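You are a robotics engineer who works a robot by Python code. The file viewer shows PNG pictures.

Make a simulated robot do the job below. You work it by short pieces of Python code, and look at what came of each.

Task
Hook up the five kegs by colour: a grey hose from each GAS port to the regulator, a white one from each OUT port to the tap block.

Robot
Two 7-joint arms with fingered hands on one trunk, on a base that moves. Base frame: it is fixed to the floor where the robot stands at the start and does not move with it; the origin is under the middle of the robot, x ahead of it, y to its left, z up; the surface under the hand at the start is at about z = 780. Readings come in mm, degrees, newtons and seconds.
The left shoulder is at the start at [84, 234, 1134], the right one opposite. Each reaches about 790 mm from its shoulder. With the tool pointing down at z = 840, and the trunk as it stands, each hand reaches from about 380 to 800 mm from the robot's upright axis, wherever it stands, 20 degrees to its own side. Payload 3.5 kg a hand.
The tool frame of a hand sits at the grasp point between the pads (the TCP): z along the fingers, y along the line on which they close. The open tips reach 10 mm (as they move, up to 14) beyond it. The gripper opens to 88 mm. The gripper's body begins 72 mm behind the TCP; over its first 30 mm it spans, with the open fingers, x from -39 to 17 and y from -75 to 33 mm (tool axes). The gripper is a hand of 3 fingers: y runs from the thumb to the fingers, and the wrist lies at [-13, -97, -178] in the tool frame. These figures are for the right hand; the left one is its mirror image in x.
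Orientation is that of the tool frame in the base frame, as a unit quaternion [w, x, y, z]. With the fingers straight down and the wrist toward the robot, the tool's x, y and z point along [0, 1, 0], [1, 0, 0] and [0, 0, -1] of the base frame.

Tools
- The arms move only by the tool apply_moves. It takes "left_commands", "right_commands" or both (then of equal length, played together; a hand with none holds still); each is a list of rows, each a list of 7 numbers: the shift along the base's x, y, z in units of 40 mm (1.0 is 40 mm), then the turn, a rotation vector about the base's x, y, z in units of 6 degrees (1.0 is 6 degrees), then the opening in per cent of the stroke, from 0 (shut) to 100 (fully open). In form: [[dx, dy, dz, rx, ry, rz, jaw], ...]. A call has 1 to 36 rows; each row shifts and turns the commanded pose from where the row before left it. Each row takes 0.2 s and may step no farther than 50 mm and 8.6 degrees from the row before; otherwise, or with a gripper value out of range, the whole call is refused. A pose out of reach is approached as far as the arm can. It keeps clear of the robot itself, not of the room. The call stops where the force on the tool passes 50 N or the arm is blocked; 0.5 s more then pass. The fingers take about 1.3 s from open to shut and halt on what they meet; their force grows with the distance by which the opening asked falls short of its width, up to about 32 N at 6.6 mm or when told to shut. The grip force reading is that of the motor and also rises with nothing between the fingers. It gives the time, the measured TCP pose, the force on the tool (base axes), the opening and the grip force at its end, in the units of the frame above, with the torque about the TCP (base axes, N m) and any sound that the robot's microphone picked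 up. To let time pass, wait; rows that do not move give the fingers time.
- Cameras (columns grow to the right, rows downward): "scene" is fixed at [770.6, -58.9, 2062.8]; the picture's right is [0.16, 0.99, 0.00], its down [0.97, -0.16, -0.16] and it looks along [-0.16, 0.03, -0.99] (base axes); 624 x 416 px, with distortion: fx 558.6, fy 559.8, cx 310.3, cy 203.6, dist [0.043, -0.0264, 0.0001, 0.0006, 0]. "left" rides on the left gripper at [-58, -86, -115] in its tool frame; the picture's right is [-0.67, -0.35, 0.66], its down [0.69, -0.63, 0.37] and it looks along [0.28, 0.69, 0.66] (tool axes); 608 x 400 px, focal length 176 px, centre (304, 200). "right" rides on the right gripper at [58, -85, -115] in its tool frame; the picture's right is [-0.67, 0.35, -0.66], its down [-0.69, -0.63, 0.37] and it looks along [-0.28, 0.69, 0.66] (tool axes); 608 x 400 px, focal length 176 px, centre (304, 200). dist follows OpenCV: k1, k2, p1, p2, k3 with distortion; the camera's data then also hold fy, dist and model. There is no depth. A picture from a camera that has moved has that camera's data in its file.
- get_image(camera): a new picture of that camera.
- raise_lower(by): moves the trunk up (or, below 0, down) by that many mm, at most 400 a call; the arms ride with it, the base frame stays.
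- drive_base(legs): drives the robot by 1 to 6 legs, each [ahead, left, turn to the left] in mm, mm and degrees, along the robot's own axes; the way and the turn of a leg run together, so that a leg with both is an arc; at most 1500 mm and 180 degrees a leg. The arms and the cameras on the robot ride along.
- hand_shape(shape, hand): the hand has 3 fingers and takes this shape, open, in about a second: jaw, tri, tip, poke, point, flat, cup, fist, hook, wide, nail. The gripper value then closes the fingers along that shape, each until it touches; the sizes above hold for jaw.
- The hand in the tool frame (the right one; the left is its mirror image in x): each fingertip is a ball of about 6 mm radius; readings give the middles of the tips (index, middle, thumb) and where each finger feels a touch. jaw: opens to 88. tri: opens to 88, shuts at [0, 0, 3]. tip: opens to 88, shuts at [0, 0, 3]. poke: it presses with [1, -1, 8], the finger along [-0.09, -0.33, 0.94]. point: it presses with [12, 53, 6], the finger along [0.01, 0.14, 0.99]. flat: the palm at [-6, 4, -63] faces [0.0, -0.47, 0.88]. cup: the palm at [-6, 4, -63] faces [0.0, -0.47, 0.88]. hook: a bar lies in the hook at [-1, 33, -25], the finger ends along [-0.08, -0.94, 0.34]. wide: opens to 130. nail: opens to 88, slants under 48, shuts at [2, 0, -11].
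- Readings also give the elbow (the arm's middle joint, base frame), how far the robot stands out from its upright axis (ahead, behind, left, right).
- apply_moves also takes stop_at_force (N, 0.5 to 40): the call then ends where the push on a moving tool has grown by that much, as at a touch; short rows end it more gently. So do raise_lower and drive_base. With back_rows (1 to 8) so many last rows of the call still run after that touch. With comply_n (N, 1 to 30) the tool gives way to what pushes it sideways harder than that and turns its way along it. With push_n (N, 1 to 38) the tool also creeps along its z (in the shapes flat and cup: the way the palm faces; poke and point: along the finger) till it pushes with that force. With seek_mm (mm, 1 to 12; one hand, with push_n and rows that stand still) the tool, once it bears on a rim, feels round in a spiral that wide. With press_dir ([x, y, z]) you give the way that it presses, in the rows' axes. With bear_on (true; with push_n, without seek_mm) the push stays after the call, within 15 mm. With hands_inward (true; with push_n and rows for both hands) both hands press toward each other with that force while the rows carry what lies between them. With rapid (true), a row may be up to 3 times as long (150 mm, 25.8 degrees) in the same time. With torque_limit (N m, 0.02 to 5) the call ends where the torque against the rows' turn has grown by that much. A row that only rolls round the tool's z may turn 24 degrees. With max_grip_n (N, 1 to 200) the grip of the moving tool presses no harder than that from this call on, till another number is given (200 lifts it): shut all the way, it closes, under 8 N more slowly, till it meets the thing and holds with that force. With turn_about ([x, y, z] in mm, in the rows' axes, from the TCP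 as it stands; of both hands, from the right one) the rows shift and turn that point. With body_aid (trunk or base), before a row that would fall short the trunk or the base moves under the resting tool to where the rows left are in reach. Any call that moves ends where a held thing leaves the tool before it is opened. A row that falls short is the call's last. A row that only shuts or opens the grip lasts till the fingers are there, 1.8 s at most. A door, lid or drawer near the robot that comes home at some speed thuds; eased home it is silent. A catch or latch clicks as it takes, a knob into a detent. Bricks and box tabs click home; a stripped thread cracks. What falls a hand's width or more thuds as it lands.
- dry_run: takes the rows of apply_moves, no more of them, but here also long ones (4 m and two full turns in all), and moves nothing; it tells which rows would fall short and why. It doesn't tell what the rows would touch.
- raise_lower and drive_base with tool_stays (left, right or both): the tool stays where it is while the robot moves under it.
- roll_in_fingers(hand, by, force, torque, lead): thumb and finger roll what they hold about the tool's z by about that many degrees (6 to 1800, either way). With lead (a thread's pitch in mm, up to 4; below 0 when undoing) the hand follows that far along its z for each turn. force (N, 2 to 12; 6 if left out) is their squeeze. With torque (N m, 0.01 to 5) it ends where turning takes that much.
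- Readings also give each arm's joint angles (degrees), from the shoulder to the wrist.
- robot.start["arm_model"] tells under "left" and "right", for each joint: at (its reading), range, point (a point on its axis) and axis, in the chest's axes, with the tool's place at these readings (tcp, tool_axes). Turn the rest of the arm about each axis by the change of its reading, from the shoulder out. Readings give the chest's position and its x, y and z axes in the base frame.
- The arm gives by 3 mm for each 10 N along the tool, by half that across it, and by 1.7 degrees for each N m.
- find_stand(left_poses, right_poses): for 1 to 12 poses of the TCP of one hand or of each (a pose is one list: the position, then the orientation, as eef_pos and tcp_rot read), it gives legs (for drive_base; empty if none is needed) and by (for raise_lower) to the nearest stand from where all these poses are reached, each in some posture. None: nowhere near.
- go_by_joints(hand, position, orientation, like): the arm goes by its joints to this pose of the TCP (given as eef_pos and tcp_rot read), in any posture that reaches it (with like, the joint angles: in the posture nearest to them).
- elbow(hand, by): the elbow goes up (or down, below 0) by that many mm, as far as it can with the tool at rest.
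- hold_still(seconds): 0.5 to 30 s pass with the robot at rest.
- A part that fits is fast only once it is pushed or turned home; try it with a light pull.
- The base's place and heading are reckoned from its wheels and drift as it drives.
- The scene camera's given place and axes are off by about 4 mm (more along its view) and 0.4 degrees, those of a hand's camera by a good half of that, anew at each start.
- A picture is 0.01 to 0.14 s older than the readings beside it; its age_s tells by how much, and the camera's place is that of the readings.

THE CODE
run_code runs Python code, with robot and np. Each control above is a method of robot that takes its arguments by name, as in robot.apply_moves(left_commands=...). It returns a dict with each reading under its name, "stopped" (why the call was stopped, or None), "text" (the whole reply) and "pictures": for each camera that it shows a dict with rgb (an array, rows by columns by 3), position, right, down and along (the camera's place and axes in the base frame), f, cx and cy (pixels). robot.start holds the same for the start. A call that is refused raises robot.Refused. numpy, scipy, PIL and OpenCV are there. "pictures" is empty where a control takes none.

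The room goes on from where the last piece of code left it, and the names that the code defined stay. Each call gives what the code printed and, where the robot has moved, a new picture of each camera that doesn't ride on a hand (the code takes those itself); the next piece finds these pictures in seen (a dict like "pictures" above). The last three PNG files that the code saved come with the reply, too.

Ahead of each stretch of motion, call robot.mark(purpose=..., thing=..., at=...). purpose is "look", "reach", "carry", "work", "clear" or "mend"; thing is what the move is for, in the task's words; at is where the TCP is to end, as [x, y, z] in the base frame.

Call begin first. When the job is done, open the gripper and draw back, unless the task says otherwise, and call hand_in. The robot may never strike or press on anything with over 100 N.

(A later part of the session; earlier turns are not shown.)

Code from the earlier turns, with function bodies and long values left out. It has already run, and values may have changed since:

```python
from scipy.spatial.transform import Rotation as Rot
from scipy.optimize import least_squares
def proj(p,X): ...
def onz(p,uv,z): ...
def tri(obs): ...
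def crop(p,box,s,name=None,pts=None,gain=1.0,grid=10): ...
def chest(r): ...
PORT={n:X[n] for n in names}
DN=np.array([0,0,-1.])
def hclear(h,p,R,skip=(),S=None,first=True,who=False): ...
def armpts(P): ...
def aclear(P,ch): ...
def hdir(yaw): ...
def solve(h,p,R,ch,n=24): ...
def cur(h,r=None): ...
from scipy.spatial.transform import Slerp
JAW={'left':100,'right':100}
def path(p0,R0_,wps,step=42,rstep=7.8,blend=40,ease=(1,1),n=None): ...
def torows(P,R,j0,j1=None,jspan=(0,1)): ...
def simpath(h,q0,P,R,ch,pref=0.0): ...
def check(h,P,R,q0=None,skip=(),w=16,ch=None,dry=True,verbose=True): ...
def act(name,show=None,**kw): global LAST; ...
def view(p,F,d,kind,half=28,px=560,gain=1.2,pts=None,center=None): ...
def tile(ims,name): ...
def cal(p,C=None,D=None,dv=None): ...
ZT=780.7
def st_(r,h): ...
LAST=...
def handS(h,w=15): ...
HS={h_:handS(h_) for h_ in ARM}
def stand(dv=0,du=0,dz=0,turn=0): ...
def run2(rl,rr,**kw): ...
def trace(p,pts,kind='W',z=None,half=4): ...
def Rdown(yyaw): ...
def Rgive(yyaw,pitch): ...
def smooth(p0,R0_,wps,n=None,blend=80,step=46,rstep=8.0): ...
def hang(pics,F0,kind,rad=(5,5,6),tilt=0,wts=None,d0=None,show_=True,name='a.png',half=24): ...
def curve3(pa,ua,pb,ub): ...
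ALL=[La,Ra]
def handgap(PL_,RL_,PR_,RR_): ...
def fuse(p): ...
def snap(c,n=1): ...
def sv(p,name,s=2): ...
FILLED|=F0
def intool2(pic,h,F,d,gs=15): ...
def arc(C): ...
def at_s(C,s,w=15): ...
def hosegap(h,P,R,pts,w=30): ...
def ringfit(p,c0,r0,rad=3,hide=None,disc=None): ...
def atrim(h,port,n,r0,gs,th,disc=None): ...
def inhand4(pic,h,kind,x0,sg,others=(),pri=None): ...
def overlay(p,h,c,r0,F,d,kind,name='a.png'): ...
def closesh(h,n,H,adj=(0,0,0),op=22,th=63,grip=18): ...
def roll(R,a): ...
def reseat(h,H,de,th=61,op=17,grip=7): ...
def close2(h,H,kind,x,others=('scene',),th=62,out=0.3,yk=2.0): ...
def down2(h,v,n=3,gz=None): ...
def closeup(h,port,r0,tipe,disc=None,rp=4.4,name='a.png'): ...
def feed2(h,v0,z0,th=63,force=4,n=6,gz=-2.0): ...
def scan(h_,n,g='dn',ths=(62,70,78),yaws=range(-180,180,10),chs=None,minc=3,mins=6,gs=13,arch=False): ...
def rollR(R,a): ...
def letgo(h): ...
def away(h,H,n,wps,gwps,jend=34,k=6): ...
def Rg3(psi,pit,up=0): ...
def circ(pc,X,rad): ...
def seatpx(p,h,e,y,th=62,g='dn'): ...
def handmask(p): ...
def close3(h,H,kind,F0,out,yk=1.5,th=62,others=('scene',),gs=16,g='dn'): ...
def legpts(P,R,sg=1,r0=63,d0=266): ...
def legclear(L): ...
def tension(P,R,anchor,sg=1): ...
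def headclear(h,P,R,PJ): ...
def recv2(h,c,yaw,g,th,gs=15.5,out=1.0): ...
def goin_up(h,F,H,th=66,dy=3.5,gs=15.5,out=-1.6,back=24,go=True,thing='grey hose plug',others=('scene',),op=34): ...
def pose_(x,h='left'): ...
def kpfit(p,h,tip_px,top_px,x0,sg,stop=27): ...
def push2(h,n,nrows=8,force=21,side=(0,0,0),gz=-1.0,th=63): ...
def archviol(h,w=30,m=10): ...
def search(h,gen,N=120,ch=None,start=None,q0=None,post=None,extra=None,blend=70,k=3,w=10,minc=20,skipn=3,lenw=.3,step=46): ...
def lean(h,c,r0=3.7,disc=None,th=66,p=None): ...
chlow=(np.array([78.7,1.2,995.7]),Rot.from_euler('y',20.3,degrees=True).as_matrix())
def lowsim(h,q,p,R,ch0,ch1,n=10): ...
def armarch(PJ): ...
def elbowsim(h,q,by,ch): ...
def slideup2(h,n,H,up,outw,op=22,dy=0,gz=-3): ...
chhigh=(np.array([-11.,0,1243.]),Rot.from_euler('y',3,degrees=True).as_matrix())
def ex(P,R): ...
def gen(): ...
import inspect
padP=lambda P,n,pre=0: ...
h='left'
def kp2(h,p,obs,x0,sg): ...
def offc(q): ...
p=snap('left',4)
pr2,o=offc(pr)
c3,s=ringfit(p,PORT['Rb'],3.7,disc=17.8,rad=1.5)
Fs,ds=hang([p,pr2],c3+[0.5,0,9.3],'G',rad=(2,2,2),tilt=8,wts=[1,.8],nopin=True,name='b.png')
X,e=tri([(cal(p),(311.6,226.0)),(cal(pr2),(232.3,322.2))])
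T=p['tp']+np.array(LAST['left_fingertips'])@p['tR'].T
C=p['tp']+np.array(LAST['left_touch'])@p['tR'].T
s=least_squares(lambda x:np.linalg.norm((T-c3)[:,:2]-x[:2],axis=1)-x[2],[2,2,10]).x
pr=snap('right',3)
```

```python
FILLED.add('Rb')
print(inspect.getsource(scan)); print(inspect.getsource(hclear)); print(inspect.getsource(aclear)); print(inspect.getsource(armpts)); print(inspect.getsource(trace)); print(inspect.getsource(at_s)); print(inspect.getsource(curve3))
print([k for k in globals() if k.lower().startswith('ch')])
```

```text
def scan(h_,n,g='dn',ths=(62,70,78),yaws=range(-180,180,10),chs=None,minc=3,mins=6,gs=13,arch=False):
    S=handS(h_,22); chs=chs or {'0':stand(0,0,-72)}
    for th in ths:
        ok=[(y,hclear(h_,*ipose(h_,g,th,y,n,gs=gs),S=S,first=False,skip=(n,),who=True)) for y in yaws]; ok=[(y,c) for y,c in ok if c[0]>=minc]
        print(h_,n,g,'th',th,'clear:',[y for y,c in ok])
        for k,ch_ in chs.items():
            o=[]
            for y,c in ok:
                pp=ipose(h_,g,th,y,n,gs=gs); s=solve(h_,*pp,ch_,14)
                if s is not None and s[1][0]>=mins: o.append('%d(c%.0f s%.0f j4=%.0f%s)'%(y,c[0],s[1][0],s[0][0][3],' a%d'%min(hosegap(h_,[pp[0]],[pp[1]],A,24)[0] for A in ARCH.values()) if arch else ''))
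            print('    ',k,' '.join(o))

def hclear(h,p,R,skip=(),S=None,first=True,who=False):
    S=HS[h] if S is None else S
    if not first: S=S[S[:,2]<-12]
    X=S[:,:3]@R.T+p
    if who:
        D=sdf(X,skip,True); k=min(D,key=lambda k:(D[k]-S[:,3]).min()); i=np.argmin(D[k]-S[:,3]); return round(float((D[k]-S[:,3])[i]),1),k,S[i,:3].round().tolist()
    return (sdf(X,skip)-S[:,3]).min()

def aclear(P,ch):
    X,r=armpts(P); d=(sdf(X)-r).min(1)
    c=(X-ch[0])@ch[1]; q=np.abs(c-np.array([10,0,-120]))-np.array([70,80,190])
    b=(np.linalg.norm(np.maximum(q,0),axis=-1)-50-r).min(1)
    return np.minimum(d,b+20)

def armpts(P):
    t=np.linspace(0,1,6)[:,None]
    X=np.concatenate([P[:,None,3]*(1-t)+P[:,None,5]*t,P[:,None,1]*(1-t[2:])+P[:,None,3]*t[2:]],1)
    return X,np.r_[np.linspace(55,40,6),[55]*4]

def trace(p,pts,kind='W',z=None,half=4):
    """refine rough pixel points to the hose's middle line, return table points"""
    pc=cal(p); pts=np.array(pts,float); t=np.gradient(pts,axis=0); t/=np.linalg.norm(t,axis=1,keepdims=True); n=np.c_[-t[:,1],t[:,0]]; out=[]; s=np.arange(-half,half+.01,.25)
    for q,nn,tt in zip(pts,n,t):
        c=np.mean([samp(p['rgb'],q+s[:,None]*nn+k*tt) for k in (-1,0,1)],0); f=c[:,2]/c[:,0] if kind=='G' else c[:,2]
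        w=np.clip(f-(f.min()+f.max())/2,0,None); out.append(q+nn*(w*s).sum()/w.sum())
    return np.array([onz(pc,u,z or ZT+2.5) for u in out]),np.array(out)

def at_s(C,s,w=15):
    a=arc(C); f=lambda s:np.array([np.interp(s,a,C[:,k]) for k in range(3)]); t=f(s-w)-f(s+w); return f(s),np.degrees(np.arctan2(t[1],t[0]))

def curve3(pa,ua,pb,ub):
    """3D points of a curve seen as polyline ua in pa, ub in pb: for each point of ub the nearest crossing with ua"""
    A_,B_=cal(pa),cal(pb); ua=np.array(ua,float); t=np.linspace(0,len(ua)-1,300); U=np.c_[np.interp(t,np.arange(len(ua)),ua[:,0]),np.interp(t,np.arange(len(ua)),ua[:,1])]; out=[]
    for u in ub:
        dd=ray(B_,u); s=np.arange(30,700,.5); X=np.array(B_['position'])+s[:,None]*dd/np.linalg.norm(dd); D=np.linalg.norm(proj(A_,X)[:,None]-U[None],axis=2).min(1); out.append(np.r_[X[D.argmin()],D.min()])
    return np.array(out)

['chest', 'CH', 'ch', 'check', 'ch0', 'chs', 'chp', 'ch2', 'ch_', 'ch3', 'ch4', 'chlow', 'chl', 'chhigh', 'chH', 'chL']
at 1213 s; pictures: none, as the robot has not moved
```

```python
def chz(t,dx=0,dy=0):
    return (chlow[0]*(1-t)+chhigh[0]*t+[dx,dy,0],Slerp([0,1],Rot.from_matrix([chlow[1],chhigh[1]]))(t).as_matrix())
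print(stand(0,0,0)[0],stand(0,0,-115)[0],chlow[0],chhigh[0])
CHS={'low':chz(0),'+60':chz(.26),'+120':chz(.52),'low,y-100':chz(0,-15,-100),'+120,y-100':chz(.52,-15,-100)}
scan('left','rG',g='up',ths=(66,),yaws=range(-150,10,15),chs=CHS,arch=True,mins=0)
scan('left','rG',g='dn',ths=(62,),yaws=range(-90,150,15),chs=CHS,arch=True,mins=0)
```

```text
[  26.1    0.  1120.9] [  71.5    0.  1005.9] [ 78.7   1.2 995.7] [ -11.    0. 1243.]
left rG up th 66 clear: [-150, -135, -120, -105, -90, -75, -60, -45, -30, -15]
     low -90(c22 s26 j4=45 a13) -75(c22 s17 j4=49 a-6) -60(c22 s6 j4=47 a-11) -45(c17 s14 j4=36 a-20)
     +60 -105(c22 s9 j4=11 a18) -90(c22 s25 j4=38 a13) -75(c22 s30 j4=43 a-6) -60(c22 s26 j4=41 a-11) -45(c17 s22 j4=28 a-20)
     +120 -75(c22 s25 j4=27 a-6) -60(c22 s20 j4=22 a-11)
     low,y-100 -105(c22 s7 j4=37 a18) -90(c22 s20 j4=52 a13) -75(c22 s17 j4=58 a-6) -60(c22 s1 j4=59 a-11) -45(c17 s16 j4=55 a-20) -30(c11 s30 j4=45 a-13)
     +120,y-100 -90(c22 s19 j4=30 a13) -75(c22 s30 j4=42 a-6) -60(c22 s30 j4=44 a-11) -45(c17 s25 j4=38 a-20)
left rG dn th 62 clear: [-90, -75, -60, -45, -30, 60, 75, 90]
     low 60(c10 s12 j4=22 a-1)
     +60 
     +120 
     low,y-100 60(c10 s5 j4=48 a-1) 75(c13 s21 j4=36 a-2)
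     +120,y-100 60(c10 s26 j4=28 a-1)
at 1213 s; pictures: none, as the robot has not moved
```

```python
CHS2={'low':chz(0),'+60':chz(.26),'+120':chz(.52),'+180':chz(.78),'high':chz(1)}
scan('right','rG',g='up',ths=(66,),yaws=range(-180,180,15),chs=CHS2,arch=True,mins=0)
scan('right','rG',g='dn',ths=(62,),yaws=range(-180,180,15),chs=CHS2,arch=True,mins=0)
```

```text
right rG up th 66 clear: [-180, -165, -150, -135, -120, -105, -90, -75, -60, -45, -30, 60, 75, 90, 105, 120, 165]
     low 60(c7 s30 j4=65 a0) 75(c14 s30 j4=64 a1) 90(c15 s19 j4=58 a-2) 105(c9 s24 j4=47 a-5) 120(c4 s7 j4=20 a-7)
     +60 60(c7 s30 j4=61 a0) 75(c14 s20 j4=59 a1) 90(c15 s30 j4=53 a-2) 105(c9 s28 j4=40 a-5)
     +120 60(c7 s30 j4=51 a0) 75(c14 s30 j4=50 a1) 90(c15 s18 j4=42 a-2) 105(c9 s9 j4=11 a-5)
     +180 60(c7 s30 j4=32 a0) 75(c14 s27 j4=29 a1)
     high 
right rG dn th 62 clear: [-165, -150, -135, -120, -105, -90, -75, -60, -45, -30, -15, 0, 75, 90, 105]
     low -75(c20 s9 j4=43 a-12) -60(c20 s16 j4=55 a-21) -45(c19 s23 j4=60 a-20) -30(c15 s30 j4=61 a-18) -15(c8 s26 j4=57 a-11) 0(c4 s29 j4=47 a-9)
     +60 -75(c20 s22 j4=37 a-12) -60(c20 s30 j4=50 a-21) -45(c19 s15 j4=56 a-20) -30(c15 s30 j4=57 a-18) -15(c8 s30 j4=52 a-11) 0(c4 s30 j4=40 a-9)
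     +120 -60(c20 s30 j4=39 a-21) -45(c19 s30 j4=46 a-20) -30(c15 s30 j4=47 a-18) -15(c8 s30 j4=40 a-11) 0(c4 s13 j4=15 a-9)
     +180 -45(c19 s18 j4=20 a-20) -30(c15 s19 j4=21 a-18)
     high
at 1213 s; pictures: none, as the robot has not moved
```

```python
sc=[q for q in ALL[690:] if q['name']=='scene']; print(len(sc))
pm=dict(sc[-1]); pm['rgb']=np.median(np.stack([q['rgb'] for q in sc]),0)
crop(pm,(420,110,570,200),8,'a.png',gain=1.5,grid=10)
crop(sc[0],(420,110,570,200),8,'b.png',gain=1.5,grid=10)
```

```text
19
at 1213 s; pictures: a.png, b.png
```

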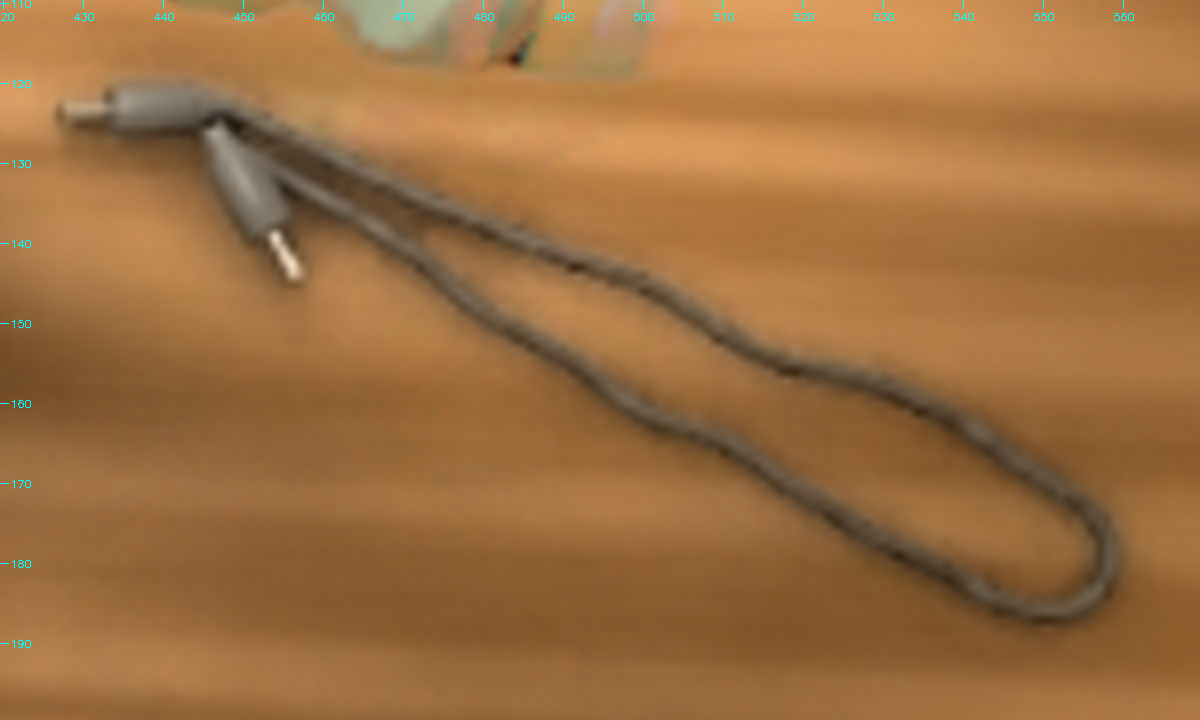

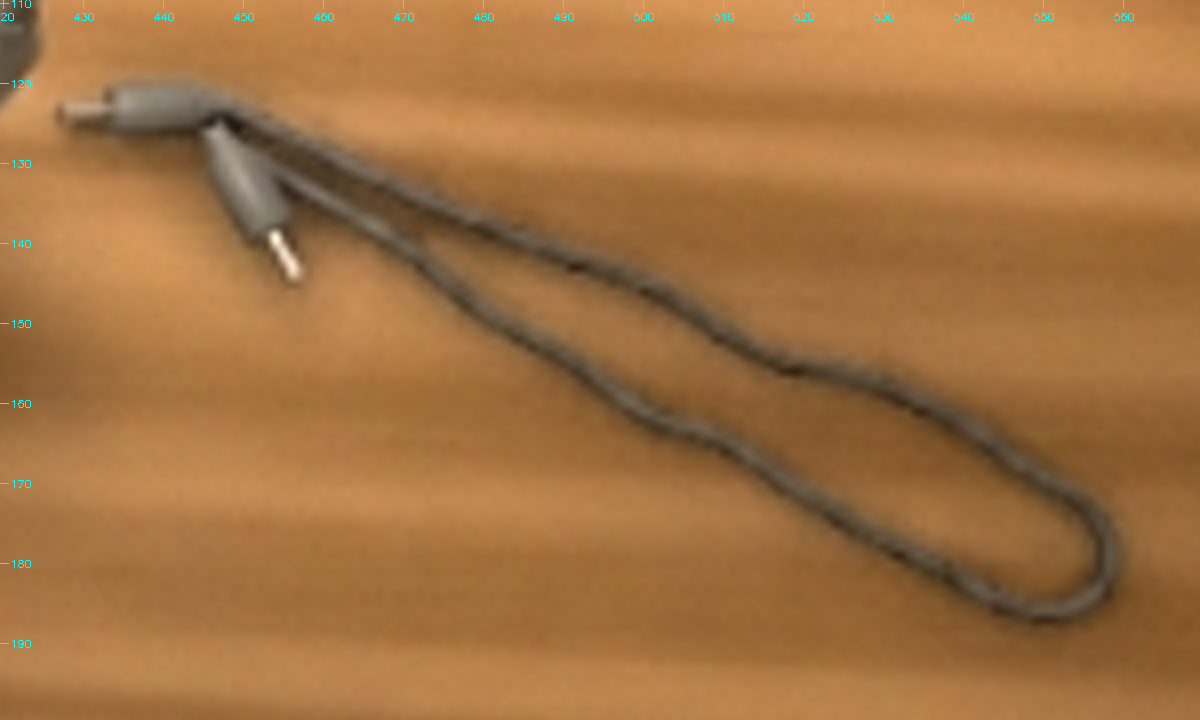

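```python
pts=[(447,122.5),(453,125.3),(460,128.7),(467,132.3),(474,135.5),(481,138.3),(488,141.2),(495,143.6),(502,146.5),(508,150.3),(514,154),(520,155.8),(526,157),(532,159.2),(538,162),(544,166),(549,169.3),(554,172.3),(557,175.5),(558,179.5),(556.5,183.3),(553.5,185.6),(549.5,186.2),(545,185),(540,182.3),(534,179.3),(527,175.7),(520,171.5),(513,167),(507,163.9),(501,161.8),(495,157.5),(489,153.8),(482,149.8),(476,145.5),(470,141),(464,137),(458,133.8),(452,130),(447,126)]
C4,uv4=trace(pm,pts,'G',half=3); C4[-2:]=[onz(cal(pm),u,ZT+4) for u in pts[-2:]]
a4=arc(C4); print(a4[-1],ZT)
for s in (0,150,200,230,260,280,290,300,310,320,350,380,420,a4[-1]): x,y=at_s(C4,s,10); print(round(s),x.round(1),round(y))
print(HS['right'].round().astype(int).tolist())
```

```text
593.5980546973608 781.0978777961132
0 [420.5 328.8 783.6] -117
150 [502.5 454.  783.6] -134
200 [528.9 495.8 783.6] -116
230 [545.2 520.9 783.6] -132
260 [567.2 541.3 783.6] -135
280 [582.3 554.  783.6] -160
290 [592.  555.1 783.6] 170
300 [600.6 550.9 783.6] 138
310 [605.9 542.6 783.6] 106
320 [605.9 532.8 783.6] 78
350 [589.5 508.1 783.6] 49
380 [571.1 484.5 783.6] 49
420 [543.6 455.4 783.6] 51
594 [426.9 328.3 785.1] 40
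[[0, -12, 3, 6], [1, -15, -4, 7], [1, -18, -10, 8], [2, -21, -16, 8], [2, -21, -16, 10], [3, -22, -32, 12], [5, -23, -47, 13], [6, -24, -62, 15], [5, 12, 3, 6], [5, 19, -4, 7], [5, 25, -10, 7], [5, 32, -17, 7], [5, 32, -17, 7], [5, 32, -28, 8], [4, 32, -40, 8], [4, 33, -51, 8], [4, 33, -62, 9], [-9, 12, 3, 6], [-10, 19, -4, 7], [-10, 25, -10, 7], [-10, 32, -17, 7], [-10, 32, -17, 7], [-11, 32, -28, 8], [-12, 32, -40, 8], [-13, 33, -51, 8], [-14, 33, -62, 9], [-6, 25, -74, 20], [-7, 5, -83, 21], [-9, -15, -91, 23], [-10, -35, -100, 24], [-13, -36, -129, 15], [1, -41, -125, 15], [6, -51, -117, 15], [1, -62, -109, 15], [-13, -66, -106, 15], [-26, -62, -109, 15], [-32, -51, -117, 15], [-26, -41, -125, 15], [-13, -70, -142, 34], [-13, -83, -160, 39], [-13, -97, -178, 44], [18, -56, -122, 8], [38, -72, -120, 8], [58, -88, -119, 8], [60, -89, -119, 16]]
at 1213 s; pictures: none, as the robot has not moved
```

```python
def Rroll(psi,pit,roll):
    R=Rgive(psi,pit); a=R@np.array([0.062,.478,.876]); return Rot.from_rotvec(a/np.linalg.norm(a)*np.radians(roll)).as_matrix()@R
chL=chest(LAST); qR=np.array(LAST['right_joint angles'])
def tryp(h,p,R,ch=None,q0=None):
    ch=ch or chL; s=solve(h,np.array(p,float),R,ch,30)
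    if s is None: return 'none'
    Q,sc,PJ=s; ok=(Q[:,5]<0) if h=='right' else (Q[:,5]>0)
    if not ok.any(): return 'other branch %s'%Q[0].round()
    Q,sc,PJ=Q[ok],sc[ok],PJ[ok]; aa=armarch(PJ); i=np.argmax(np.minimum(sc,aa))
    return 's%.0f a%.0f %s el %s x_R %s'%(sc[i],aa[i],Q[i].round().astype(int).tolist(),PJ[i,3].round().astype(int).tolist(),R[:,0].round(2).tolist())
print('handover')
for pos in ((590,290,1180),(570,300,1230)):
  for psi,pit,roll in ((45,45,70),(45,60,70),(45,60,90),(45,60,-70),(45,45,50)):
    print(pos,psi,pit,roll,tryp('right',pos,Rroll(psi,pit,roll)))
print('rG III')
for psi,pit,roll in ((15,55,0),(15,70,0),(15,70,20),(25,70,20)):
    for z in (1350,1310): print(psi,pit,roll,z,tryp('right',np.array([750,-20,z])-55*hdir(psi+90),Rroll(psi,pit,roll)))
print('rG I')
for psi,pit,roll in ((0,70,0),(0,85,0),(15,75,0)):
    print(psi,pit,roll,tryp('right',np.array([750,-20,1350])+55*hdir(psi+90),Rroll(psi,pit,roll)))
print('Rr III')
for psi,pit,roll in ((45,25,90),(45,35,90),(45,45,90),(45,35,70),(35,35,90)):
    for z in (1160,1115): print(psi,pit,roll,z,tryp('right',(690,195,z),Rroll(psi,pit,roll)))
print('Rr I')
for psi,pit,roll in ((45,35,0),(45,45,0),(45,35,-30)):
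    for z in (1140,1100): print(psi,pit,roll,z,tryp('right',(712,152,z),Rroll(psi,pit,roll)))
```

```text
handover
(590, 290, 1180) 45 45 70 s20 a73 [149, 16, -86, 57, 87, -48, 138] el [360, -120, 1184] x_R [-0.03, 0.46, 0.89]
(590, 290, 1180) 45 60 70 s6 a70 [164, 15, -118, 69, 49, -29, -163] el [312, -107, 1227] x_R [-0.2, 0.29, 0.94]
(590, 290, 1180) 45 60 90 s5 a57 [151, 19, -98, 69, 56, -39, -167] el [358, -132, 1194] x_R [0.06, 0.06, 1.0]
(590, 290, 1180) 45 60 -70 s24 a30 [140, 18, -79, 69, 34, -31, 27] el [391, -139, 1149] x_R [-0.23, 0.26, -0.94]
(590, 290, 1180) 45 45 50 s20 a39 [140, 14, -68, 57, 72, -57, 117] el [382, -118, 1148] x_R [-0.29, 0.62, 0.73]
(570, 300, 1230) 45 45 70 s12 a116 [158, 13, -93, 47, 105, -47, 129] el [324, -97, 1209] x_R [-0.03, 0.46, 0.89]
(570, 300, 1230) 45 60 70 s19 a21 [135, 11, -56, 63, 50, -61, 146] el [393, -113, 1123] x_R [-0.2, 0.29, 0.94]
(570, 300, 1230) 45 60 90 s6 a29 [137, 13, -60, 63, 56, -60, 166] el [389, -117, 1134] x_R [0.06, 0.06, 1.0]
(570, 300, 1230) 45 60 -70 s21 a76 [149, 17, -82, 63, 47, -28, 22] el [361, -125, 1186] x_R [-0.23, 0.26, -0.94]
(570, 300, 1230) 45 45 50 s16 a104 [154, 12, -84, 47, 94, -49, 111] el [336, -98, 1199] x_R [-0.29, 0.62, 0.73]
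rG III
15 55 0 1350 s30 a56 [132, 23, -1, 37, 35, -65, 23] el [405, -196, 1147] x_R [-0.26, 0.97, 0.0]
15 55 0 1310 s30 a61 [127, 38, -36, 53, 56, -61, 43] el [414, -262, 1128] x_R [-0.26, 0.97, 0.0]
15 70 0 1350 s30 a69 [126, 41, -42, 57, 40, -45, 52] el [413, -276, 1127] x_R [-0.26, 0.97, -0.0]
15 70 0 1310 s30 a63 [120, 44, -43, 66, 35, -47, 61] el [419, -298, 1100] x_R [-0.26, 0.97, -0.0]
15 70 20 1350 s30 a84 [129, 44, -50, 57, 42, -46, 79] el [406, -284, 1139] x_R [-0.29, 0.9, 0.34]
15 70 20 1310 s30 a92 [127, 50, -60, 67, 38, -46, 94] el [402, -313, 1132] x_R [-0.29, 0.9, 0.34]
25 70 20 1350 s30 a126 [140, 48, -80, 49, 66, -21, 71] el [381, -292, 1178] x_R [-0.44, 0.83, 0.34]
25 70 20 1310 s30 a71 [121, 45, -44, 60, 49, -35, 66] el [416, -303, 1104] x_R [-0.44, 0.83, 0.34]
rG I
0 70 0 s28 a63 [142, 22, -63, 38, 31, -59, 80] el [384, -159, 1170] x_R [0.0, 1.0, 0.0]
0 85 0 s22 a73 [148, 28, -98, 48, 25, -60, 117] el [375, -179, 1191] x_R [0.0, 1.0, 0.0]
15 75 0 s30 a71 [136, 35, -64, 57, 28, -48, 84] el [401, -230, 1160] x_R [-0.26, 0.97, -0.0]
Rr III
45 25 90 1160 none
45 25 90 1115 s18 a30 [144, 13, -99, 28, 140, -63, 111] el [377, -111, 1151] x_R [0.45, 0.46, 0.77]
45 35 90 1160 s25 a25 [138, 19, -73, 39, 107, -61, 122] el [394, -143, 1144] x_R [0.35, 0.36, 0.87]
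45 35 90 1115 s4 a58 [155, 17, -129, 50, 160, -30, 102] el [353, -130, 1198] x_R [0.35, 0.36, 0.87]
45 45 90 1160 s24 a52 [146, 26, -102, 55, 110, -32, 130] el [381, -172, 1181] x_R [0.24, 0.24, 0.94]
45 45 90 1115 s18 a36 [152, 24, -120, 62, 108, -17, 138] el [367, -161, 1196] x_R [0.24, 0.24, 0.94]
45 35 70 1160 s24 a50 [146, 19, -98, 39, 127, -47, 96] el [377, -139, 1171] x_R [0.08, 0.56, 0.82]
45 35 70 1115 s26 a37 [144, 23, -100, 51, 116, -39, 105] el [387, -159, 1167] x_R [0.08, 0.56, 0.82]
35 35 90 1160 s23 a29 [139, 17, -72, 42, 96, -67, 140] el [391, -136, 1146] x_R [0.41, 0.29, 0.87]
35 35 90 1115 s25 a23 [140, 22, -86, 53, 97, -58, 147] el [395, -156, 1150] x_R [0.41, 0.29, 0.87]
Rr I
45 35 0 1140 s30 a35 [140, 27, -91, 47, 120, -35, 19] el [397, -183, 1159] x_R [-0.71, 0.71, 0.0]
45 35 0 1100 s15 a43 [149, 26, -119, 55, 149, -16, 4] el [378, -176, 1186] x_R [-0.71, 0.71, 0.0]
45 45 0 1140 s30 a27 [138, 32, -90, 60, 88, -21, 43] el [404, -214, 1152] x_R [-0.71, 0.71, 0.0]
45 45 0 1100 s24 a23 [146, 31, -114, 65, 41, -6, 100] el [387, -202, 1180] x_R [-0.71, 0.71, 0.0]
45 35 -30 1140 s28 a41 [142, 27, -96, 47, 136, -31, -22] el [392, -181, 1166] x_R [-0.76, 0.46, -0.45]
45 35 -30 1100 s30 a19 [136, 29, -89, 55, 115, -29, -10] el [408, -200, 1142] x_R [-0.76, 0.46, -0.45]
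at 1213 s; pictures: none, as the robot has not moved
```

```python
pin,ta=at_s(C4,300,8); print(pin,ta)
Rp4=Rdown(ta-90); gp=pin-Rp4@np.array([-1.8,-.5,-8]); gp[2]=775; print(gp)
pl,Rl=cur('left'); pre4=gp+[0,0,75]
PL,RL=smooth(pl+[0,0,2],Rl,[(pl+48*hdir(30)+[0,0,12],Rl),(pl+[45,130,55],Slerp([0,1],Rot.from_matrix([Rl,Rp4]))(.2).as_matrix()),(pre4,Rp4)],blend=45,step=42)
QL,t=check('left',PL,RL,w=30)
print(hosegap('left',PL,RL,[PORT['Rb']+[0,0,25],PORT['Rb']+[0,0,120],cur('right')[0]],w=30))
P2,R2=path(pre4,Rp4,[(gp,Rp4)],step=20); Q2,_=check('left',P2,R2,q0=QL[-1],dry=False,w=20)
for pit in (15,35):
  for pos in ((620,330,1230),(600,320,1200)):
    Rh=Rg3(-45,pit,0); P3,R3=smooth(gp,Rp4,[(gp+[-15,-15,60],Rp4),(np.array([510,440,1060.]),Rg3(25,12,0)),(np.array(pos,float),Rh)],blend=80,step=40); Q3,_=check('left',P3,R3,q0=Q2[-1],dry=False,w=10)
    for pr_,ro in ((45,-90),(35,-90),(55,-90)):
        Rr_=Rroll(45,pr_,ro); pR=np.array(pos)+45*hdir(225)-[0,0,45]
        print('    ',pit,pos,pr_,tryp('right',pR,Rr_),'gap',handgap(np.array([pos],float),Rh[None],pR[None],Rr_[None]).round())
```

```text
[600.6 550.9 783.6] 136.27512447622235
[599.7 552.5 775. ]
rows 23 hand clear (12.8, 'plugRb', [-2.0, -26.0, -16.0]) at 0 | sim err 98 margin 2 arm clear 57@4 minJ6 74 end [  56.   74.    0.   67. -162.  109.  170.] elbow [279. 498. 941.]
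  dry: left hand would fall short: row 16, 17, 18, 19, 20 (row 16: joint 5, 7 at its end (1 is at the shoulder); short by 6.0 mm and 2.0 degrees; another posture of the arm reaches the last pose; with body_aid the robot looks for a place from which the rows are in re
[  9   9   8  10  21  37  60  89 119 144 169 188 199 211 222 235 247 260 272 282 289 293 295 296]
rows 6 hand clear (0.4, 'table', [-2.0, -23.0, -16.0]) at 6 | sim err 111 margin 2 arm clear 81@5 minJ6 99 end [  47.   65.    8.   66. -162.   99.  170.] elbow [270. 489. 889.]
rows 25 hand clear (0.4, 'table', [-2.0, -19.0, -16.0]) at 0 | sim err 111 margin 2 arm clear 82@0 minJ6 99 end [ 130.   63.  -28.   36. -141.  131.  102.] elbow [ 354.  382. 1156.]
     15 (620, 330, 1230) 45 s18 a73 [149, 14, -85, 53, 99, -31, -42] el [356, -109, 1181] x_R [-0.16, -0.15, -0.98] gap [34.]
     15 (620, 330, 1230) 35 s11 a83 [152, 7, -84, 36, 128, -46, -61] el [337, -75, 1177] x_R [-0.28, -0.27, -0.92] gap [35.]
     15 (620, 330, 1230) 55 s21 a33 [140, 15, -74, 63, 60, -31, -19] el [386, -125, 1147] x_R [-0.04, -0.03, -1.0] gap [34.]
rows 25 hand clear (0.4, 'table', [-2.0, -19.0, -16.0]) at 0 | sim err 111 margin 2 arm clear 82@0 minJ6 99 end [ 115.   68.  -19.   58. -137.  130.  114.] elbow [ 355.  418. 1105.]
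     15 (600, 320, 1200) 45 s23 a45 [142, 18, -75, 68, 76, -39, -24] el [383, -135, 1159] x_R [-0.16, -0.15, -0.98] gap [34.]
     15 (600, 320, 1200) 35 s19 a70 [148, 15, -80, 56, 106, -44, -42] el [362, -114, 1178] x_R [-0.28, -0.27, -0.92] gap [35.]
     15 (600, 320, 1200) 55 s25 a30 [139, 19, -78, 75, 48, -35, -1] el [393, -146, 1149] x_R [-0.04, -0.03, -1.0] gap [34.]
rows 25 hand clear (0.4, 'table', [-2.0, -19.0, -16.0]) at 0 | sim err 111 margin 2 arm clear 82@0 minJ6 99 end [ 106.   64.    2.   60. -133.  116.  121.] elbow [ 367.  420. 1070.]
     35 (620, 330, 1230) 45 s18 a63 [146, 13, -79, 53, 94, -35, -41] el [364, -109, 1170] x_R [-0.16, -0.15, -0.98] gap [32.]
     35 (620, 330, 1230) 35 s11 a82 [151, 7, -82, 36, 126, -47, -60] el [339, -75, 1176] x_R [-0.28, -0.27, -0.92] gap [33.]
     35 (620, 330, 1230) 55 s21 a31 [139, 15, -72, 63, 60, -32, -19] el [388, -125, 1144] x_R [-0.04, -0.03, -1.0] gap [32.]
rows 25 hand clear (0.4, 'table', [-2.0, -19.0, -16.0]) at 0 | sim err 111 margin 2 arm clear 82@0 minJ6 99 end [  95.   64.   10.   74. -132.  116.  127.] elbow [ 365.  433. 1028.]
     35 (600, 320, 1200) 45 s23 a38 [140, 17, -72, 68, 75, -41, -25] el [388, -134, 1150] x_R [-0.16, -0.15, -0.98] gap [32.]
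     35 (600, 320, 1200) 35 s19 a74 [149, 15, -82, 56, 108, -42, -43] el [359, -114, 1182] x_R [-0.28, -0.27, -0.92] gap [33.]
     35 (600, 320, 1200) 55 s15 a61 [155, 20, -100, 75, 35, -24, 30] el [348, -135, 1207] x_R [-0.04, -0.03, -1.0] gap [32.]
at 1213 s; pictures: scene
```

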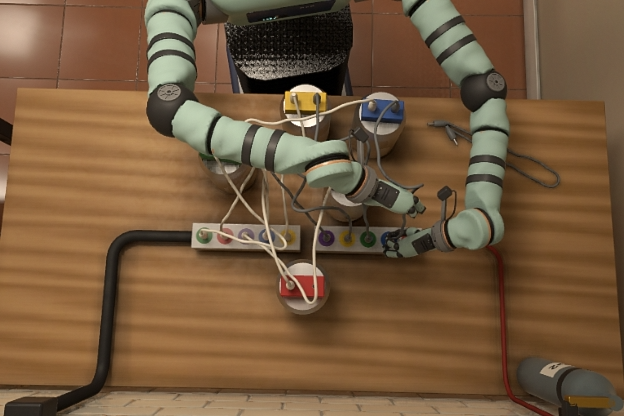

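```python
pin,ta=at_s(C4,266,8); print(pin,ta)
Rp4=Rdown(ta+90); gp=pin-Rp4@np.array([-1.8,-.5,-8]); gp[2]=775; print(gp)
pre4=gp+[0,0,75]
PL,RL=smooth(pl+[0,0,2],Rl,[(pl+48*hdir(30)+[0,0,12],Rl),(pl+[40,130,55],Slerp([0,1],Rot.from_matrix([Rl,Rp4]))(.2).as_matrix()),(pre4,Rp4)],blend=45,step=42)
QL,t=check('left',PL,RL,w=30)
P2,R2=path(pre4,Rp4,[(gp,Rp4)],step=20); Q2,_=check('left',P2,R2,q0=QL[-1],dry=False,w=20)
def Rxz(x,z):
    x=np.array(x,float); x/=np.linalg.norm(x); z=np.array(z,float); z=z-(z@x)*x; z/=np.linalg.norm(z); return np.array([x,np.cross(z,x),z]).T
for psi,pit,pos in ((-95,35,(560,300,1240)),(-95,45,(560,300,1240)),(-85,35,(570,310,1240)),(-100,40,(540,300,1230))):
    Rh=Rg3(psi,pit,0); P3,R3=smooth(gp,Rp4,[(gp+[-15,-15,60],Rp4),(np.array([490,420,1060.]),Rg3(-65,15,0)),(np.array(pos,float),Rh)],blend=80,step=40); Q3,_=check('left',P3,R3,q0=Q2[-1],dry=False,w=10)
    u=hdir(psi-90)
    for sg_,o_ in ((30,(57,18)),(60,(45,40))):
        x=u*np.cos(np.radians(sg_))+DN*np.sin(np.radians(sg_)); pR=np.array(pos)+o_[0]*u+o_[1]*DN
        for zz in ((.4,.75,-.5),(.3,.6,-.75)):
            Rr_=Rxz(x,zz); print('    ',sg_,zz,tryp('right',pR,Rr_)[:75],'gap',handgap(np.array([pos],float),Rh[None],pR[None],Rr_[None]).round())
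```

```text
[571.3 545.7 783.6] -135.1048151812023
[572.9 546.6 775. ]
rows 20 hand clear (12.8, 'plugRb', [-2.0, -26.0, -16.0]) at 0 | sim err 9 margin 13 arm clear 45@4 minJ6 86 end [ 73.  94. -56.  58. -71.  86.  87.] elbow [ 248.  515. 1028.]
  dry: left hand would fall short: row 6 (row 6: the arm is stretched; short by 10.0 mm and 0.0 degrees; another posture of the arm reaches the last pose; with body_aid the robot looks for a place from which the rows are in reach)
rows 6 hand clear (0.4, 'table', [-2.0, -23.0, -16.0]) at 6 | sim err 0 margin 53 arm clear 132@5 minJ6 77 end [ 64.  90. -56.  57. -64.  77.  85.] elbow [251. 516. 999.]
rows 22 hand clear (0.4, 'table', [-2.0, -19.0, -16.0]) at 0 | sim err 21 margin 2 arm clear 129@21 minJ6 77 end [140.  64. -93.  17. -73. 162.  44.] elbow [ 354.  369. 1170.]
     30 (0.4, 0.75, -0.5) s25 a37 [138, 19, -64, 59, 138, -26, -44] el [393, -145, 1148] x_R [-0.86,  gap [38.]
     30 (0.3, 0.6, -0.75) s21 a68 [145, 16, -65, 51, 128, -41, -24] el [369, -123, 1173] x_R [-0.86,  gap [37.]
     60 (0.4, 0.75, -0.5) s20 a71 [150, 23, -95, 65, -130, -21, -145] el [364, -155, 1197] x_R [-0.5, gap [38.]
     60 (0.3, 0.6, -0.75) s27 a44 [140, 21, -70, 67, 115, -20, -50] el [391, -155, 1157] x_R [-0.5, 0 gap [37.]
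rows 22 hand clear (0.4, 'table', [-2.0, -19.0, -16.0]) at 0 | sim err 8 margin 2 arm clear 128@21 minJ6 77 end [133.  62. -73.  12. -79. 162.  48.] elbow [ 366.  367. 1154.]
     30 (0.4, 0.75, -0.5) s25 a35 [138, 19, -63, 59, 136, -26, -43] el [394, -145, 1146] x_R [-0.86,  gap [38.]
     30 (0.3, 0.6, -0.75) s21 a77 [147, 17, -69, 51, 133, -39, -26] el [365, -125, 1181] x_R [-0.86,  gap [36.]
     60 (0.4, 0.75, -0.5) s22 a65 [148, 23, -91, 65, -141, -19, -139] el [371, -157, 1188] x_R [-0.5, gap [38.]
     60 (0.3, 0.6, -0.75) s26 a62 [144, 23, -78, 67, 131, -14, -61] el [380, -157, 1176] x_R [-0.5, 0 gap [37.]
rows 22 hand clear (0.4, 'table', [-2.0, -19.0, -16.0]) at 0 | sim err 7 margin 5 arm clear 127@21 minJ6 77 end [137.  62. -64.  11. -98. 157.  53.] elbow [ 355.  363. 1173.]
     30 (0.4, 0.75, -0.5) s17 a83 [153, 15, -100, 40, -144, -45, -82] el [349, -111, 1192] x_R [-0.86 gap [38.]
     30 (0.3, 0.6, -0.75) s12 a70 [146, 7, -58, 30, 146, -59, -43] el [353, -84, 1165] x_R [-0.86, -0 gap [36.]
     60 (0.4, 0.75, -0.5) s17 a77 [153, 19, -102, 55, -133, -34, -130] el [355, -134, 1198] x_R [-0.5 gap [37.]
     60 (0.3, 0.6, -0.75) s24 a28 [137, 17, -62, 57, 130, -33, -67] el [395, -137, 1139] x_R [-0.5, - gap [37.]
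rows 22 hand clear (0.4, 'table', [-2.0, -19.0, -16.0]) at 0 | sim err 8 margin 2 arm clear 133@0 minJ6 77 end [135.  67. -83.  24. -72. 162.  46.] elbow [ 351.  389. 1155.]
     30 (0.4, 0.75, -0.5) s28 a48 [140, 22, -70, 70, 109, -13, -16] el [390, -159, 1160] x_R [-0.85,  gap [38.]
     30 (0.3, 0.6, -0.75) s23 a73 [145, 19, -68, 62, 109, -35, -3] el [370, -135, 1179] x_R [-0.85, 0 gap [37.]
     60 (0.4, 0.75, -0.5) s18 a31 [138, 23, -74, 73, 146, -7, -86] el [399, -166, 1149] x_R [-0.49, 0 gap [38.]
     60 (0.3, 0.6, -0.75) s19 a85 [151, 24, -90, 75, 66, -2, 8] el [359, -160, 1205] x_R [-0.49, 0.09 gap [38.]
at 1213 s; pictures: scene
```

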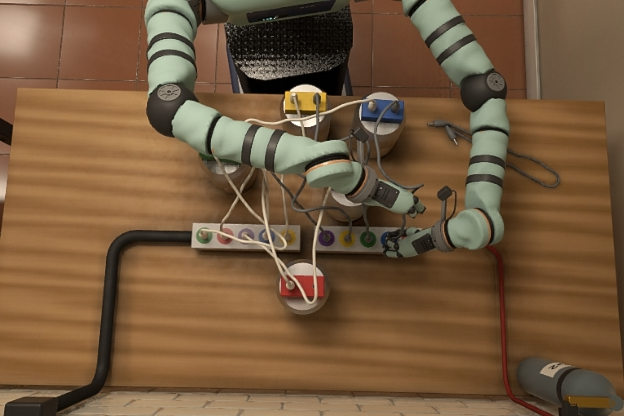

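```python
PL,RL=smooth(pl+[0,0,2],Rl,[(pl+36*hdir(30)+[0,0,10],Rl),(pl+[0,120,50],Slerp([0,1],Rot.from_matrix([Rl,Rp4]))(.45).as_matrix()),(pre4,Rp4)],blend=40,step=42)
QL,t=check('left',PL,RL,w=30)
print(hosegap('left',PL,RL,[PORT['Rb']+[0,0,25],PORT['Rb']+[0,0,120],cur('right')[0]],w=30),[round(hclear('left',p_,R_,S=handS('left',30),first=True)) for p_,R_ in zip(PL[:9],RL[:9])])
P2,R2=path(pre4,Rp4,[(gp,Rp4)],step=20); Q2,_=check('left',P2,R2,q0=QL[-1],dry=False,w=20,verbose=False)
for psi,pit,pos in ((-60,40,(560,295,1220)),(-70,45,(560,295,1220)),(-70,55,(560,295,1220)),(-80,50,(540,295,1200))):
    Rh=Rg3(psi,pit,0); P3,R3=smooth(gp,Rp4,[(gp+[-15,-15,60],Rp4),(np.array([490,420,1060.]),Rg3(-55,15,0)),(np.array(pos,float),Rh)],blend=80,step=40); Q3,_=check('left',P3,R3,q0=Q2[-1],dry=False,w=10)
    u=hdir(psi-90)
    for sg_,o_ in ((30,(57,18)),(60,(45,40))):
        x=u*np.cos(np.radians(sg_))+DN*np.sin(np.radians(sg_)); pR=np.array(pos)+o_[0]*u+o_[1]*DN
        for zz in ((.2,.7,-.6),(.3,.5,-.8)):
            Rr_=Rxz(x,zz); print('    ',sg_,zz,tryp('right',pR,Rr_)[:68],'gap',handgap(np.array([pos],float),Rh[None],pR[None],Rr_[None]).round())
```

```text
rows 19 hand clear (12.8, 'plugRb', [-2.0, -26.0, -16.0]) at 0 | sim err 0 margin 38 arm clear 76@3 minJ6 88 end [ 68.  93. -48.  57. -76.  88.  88.] elbow [ 247.  516. 1020.]
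  dry: every row is in reach
[  9   9   8  10  15  27  46  72 106 144 183 222 260 295 325 349 365 374 379 381] [4, 4, 3, 5, 9, 22, 45, 64, 81]
rows 22 hand clear (0.4, 'table', [-2.0, -19.0, -16.0]) at 0 | sim err 0 margin 30 arm clear 133@0 minJ6 79 end [ 99.  85. -23.  74. -74.  89. 126.] elbow [ 293.  483. 1074.]
     30 (0.2, 0.7, -0.6) none gap [36.]
     30 (0.3, 0.5, -0.8) none gap [35.]
     60 (0.2, 0.7, -0.6) s22 a57 [148, 20, -98, 47, -141, -58, -117] el [373, -142, 1179] x_R gap [36.]
     60 (0.3, 0.5, -0.8) s13 a102 [157, 23, -105, 58, -151, -40, -112] el [342, -151, 1220] x gap [34.]
rows 22 hand clear (0.4, 'table', [-2.0, -19.0, -16.0]) at 0 | sim err 0 margin 30 arm clear 133@0 minJ6 79 end [ 99.  81. -23.  66. -67.  95. 114.] elbow [ 309.  474. 1067.]
     30 (0.2, 0.7, -0.6) s14 a22 [136, 6, -35, 30, 146, -76, -53] el [381, -93, 1126] x_R [-0 gap [36.]
     30 (0.3, 0.5, -0.8) none gap [35.]
     60 (0.2, 0.7, -0.6) s15 a75 [155, 20, -114, 55, -116, -54, -132] el [351, -140, 1205] x_ gap [36.]
     60 (0.3, 0.5, -0.8) s28 a30 [136, 21, -62, 63, 130, -41, -64] el [401, -160, 1141] x_R [ gap [34.]
rows 22 hand clear (0.4, 'table', [-2.0, -19.0, -16.0]) at 0 | sim err 0 margin 30 arm clear 133@0 minJ6 79 end [ 89.  85. -21.  72. -49.  81. 113.] elbow [ 290.  491. 1050.]
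     30 (0.2, 0.7, -0.6) s16 a72 [152, 12, -107, 31, -133, -70, -76] el [352, -101, 1181] x_R gap [36.]
     30 (0.3, 0.5, -0.8) none gap [34.]
     60 (0.2, 0.7, -0.6) s22 a60 [148, 22, -98, 55, -139, -48, -125] el [373, -153, 1185] x_R gap [34.]
     60 (0.3, 0.5, -0.8) s29 a37 [137, 22, -66, 63, 135, -39, -66] el [397, -162, 1150] x_R [ gap [32.]
rows 22 hand clear (0.4, 'table', [-2.0, -19.0, -16.0]) at 0 | sim err 0 margin 30 arm clear 133@0 minJ6 79 end [ 91.  83. -22.  68. -54.  97. 104.] elbow [ 302.  483. 1050.]
     30 (0.2, 0.7, -0.6) s12 a95 [158, 22, -109, 61, -125, -42, -100] el [341, -148, 1220] x_ gap [36.]
     30 (0.3, 0.5, -0.8) s21 a67 [144, 18, -67, 53, 143, -53, -33] el [373, -132, 1173] x_R [ gap [35.]
     60 (0.2, 0.7, -0.6) s6 a31 [140, 26, -83, 70, -158, -27, -127] el [397, -179, 1158] x_R  gap [36.]
     60 (0.3, 0.5, -0.8) s30 a46 [140, 25, -73, 76, 113, -24, -45] el [394, -175, 1161] x_R [ gap [34.]
at 1213 s; pictures: scene
```

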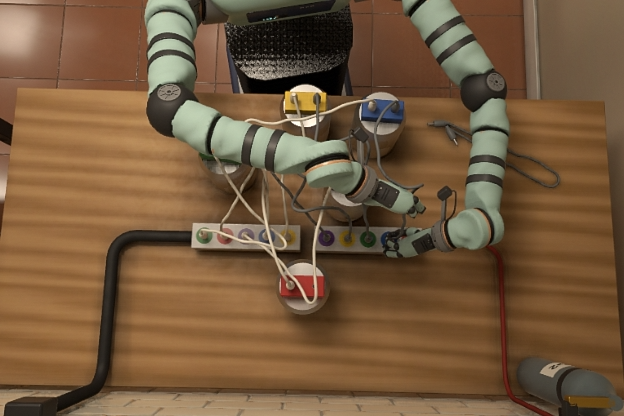

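```python
robot.mark(purpose='clear',thing='grey hose from the blue keg to the regulator',at=[float(v) for v in pl+36*hdir(30)+[0,0,10]])
letgo('left')
r=act('hand_shape',shape='jaw',hand='right'); JAW['right']=100; st_(r,'right')
pr=snap('right',2); sv(pr,'c.png',2); pl_=snap('left',2); sv(pl_,'b.png',2)
```

```text
t 1213.8 None pos [669.6, 136.6, 859.3] F [-0.4, 0.4, 0.7] w 28.2 gf 0.0 touch None 
t 1214.7 None pos [637.1, 148.2, 1053.8] F [0.0, 0.8, 0.1] w 77.7 gf 0.0 touch None
at 1215 s; pictures: scene, c.png, b.png
```

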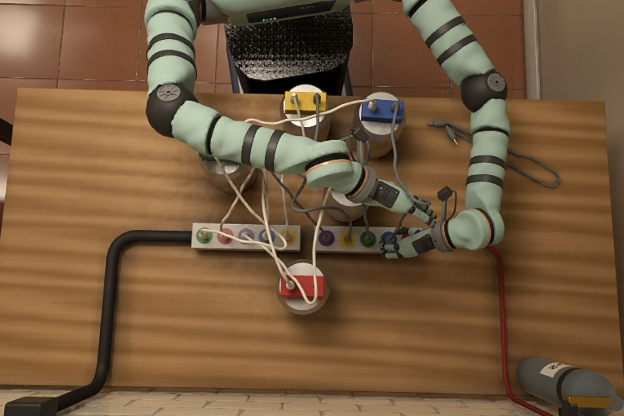

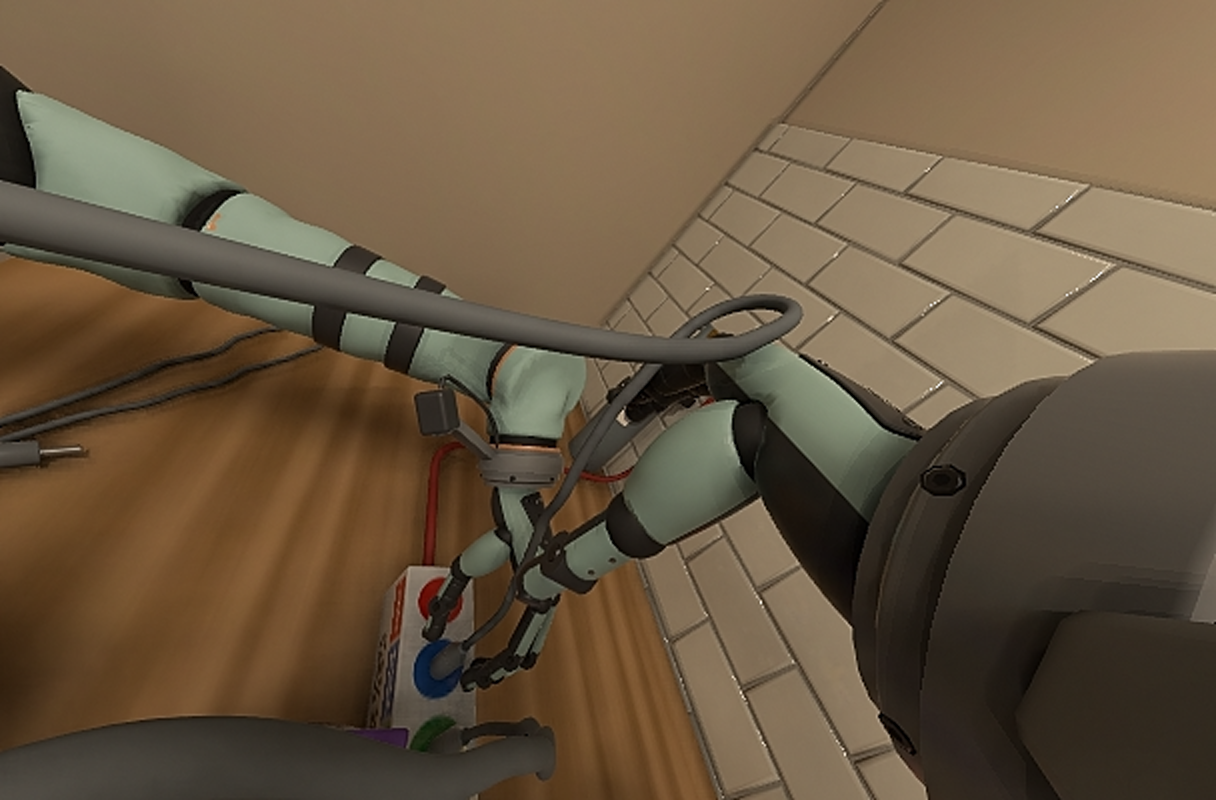

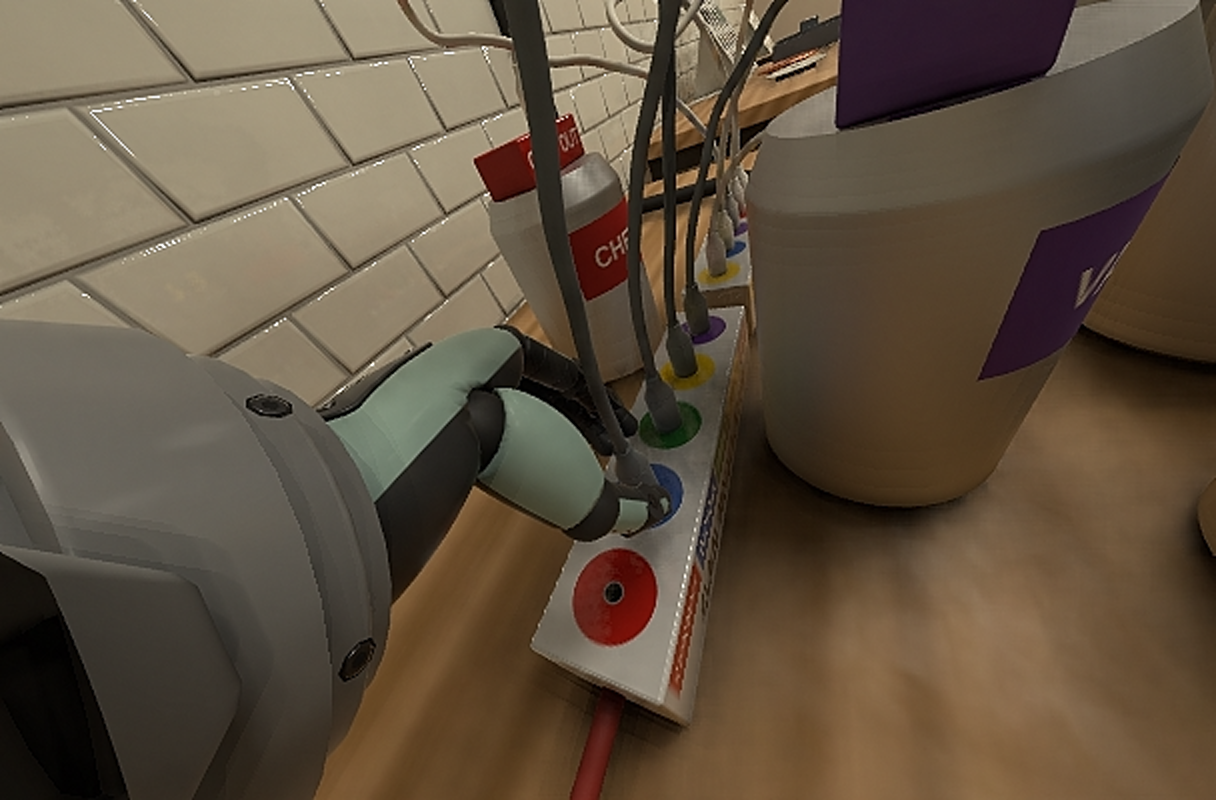

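```python
pl,Rl=cur('left'); pg,Rg_=cur('right')
PL,RL=smooth(pl,Rl,[(pl+36*hdir(30)+[0,0,10],Rl),(pl+[0,120,50],Slerp([0,1],Rot.from_matrix([Rl,Rp4]))(.45).as_matrix()),(pre4,Rp4)],blend=40,step=42)
QL,t=check('left',PL,RL,w=30)
Rs=Rg3(66,42,-12)
PR,RR_=smooth(pg,Rg_,[(pg+[5,-18,70],Rg_),(pg+[-15,-20,165],Rg3(55,35,0)),(np.array([520,180,1275.]),Rs)],blend=50,step=32); Q,t2=check('right',PR,RR_,w=80)
n=max(len(PL),len(PR)); print(handgap(padP(PL,n),padP(RL,n),padP(PR,n),padP(RR_,n)).round())
_,_,PJ=simpath('right',LAST['right_joint angles'],PR,RR_,chest(LAST)); print(armarch(PJ).round(), headclear('right',PR,RR_,PJ))
if 'every row' in t and 'every row' in t2:
    robot.mark(purpose='reach',thing='last grey hose',at=[float(v) for v in gp])
    r=run2(torows(PL,RL,30),torows(PR,RR_,100,36,jspan=(.55,1))); st_(r,'left'); st_(r,'right'); print(r['right_joint angles'],r['right_elbow'],r['left_joint angles'])
    pr=snap('right',2); sv(pr,'c.png',2); pl_=snap('left',2); sv(pl_,'b.png',2)
```

```text
rows 19 hand clear (13.7, 'plugRb', [-2.0, -26.0, -16.0]) at 0 | sim err 0 margin 38 arm clear 75@3 minJ6 88 end [ 68.  93. -48.  57. -75.  88.  88.] elbow [ 247.  516. 1020.]
  dry: every row is in reach
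rows 18 hand clear (42.9, 'plugpG', [2.0, -44.0, -16.0]) at 0 | sim err 0 margin 22 arm clear 60@0 minJ6 43 end [148.  39. -70.  73. 114. -43.  21.] elbow [ 364. -237. 1212.]
  dry: every row is in reach
[ 83.  83.  86.  92. 105. 125. 151. 180. 217. 263. 303. 336. 362. 387. 408. 426. 437. 444. 448. 449.]
[ 12.  14.  18.  24.  33.  45.  58.  72.  85.  98. 108. 114. 120. 124. 126. 128. 129. 129.] 339.3203028072939
t 1219.3 None pos [572.5, 545.7, 848.8] F [1.4, -0.2, -0.4] w 28.1 gf 0.1 touch None 
t 1219.3 None pos [519.2, 180.4, 1274.8] F [0.0, 0.1, 0.8] w 47.0 gf 0.0 touch None 
[147.5, 39.0, -68.1, 72.6, 114.3, -44.5, 20.9] [362.1, -237.9, 1211.8] [68.1, 94.1, -48.3, 58.5, -74.8, 87.8, 88.6]
at 1220 s; pictures: scene, c.png, b.png
```

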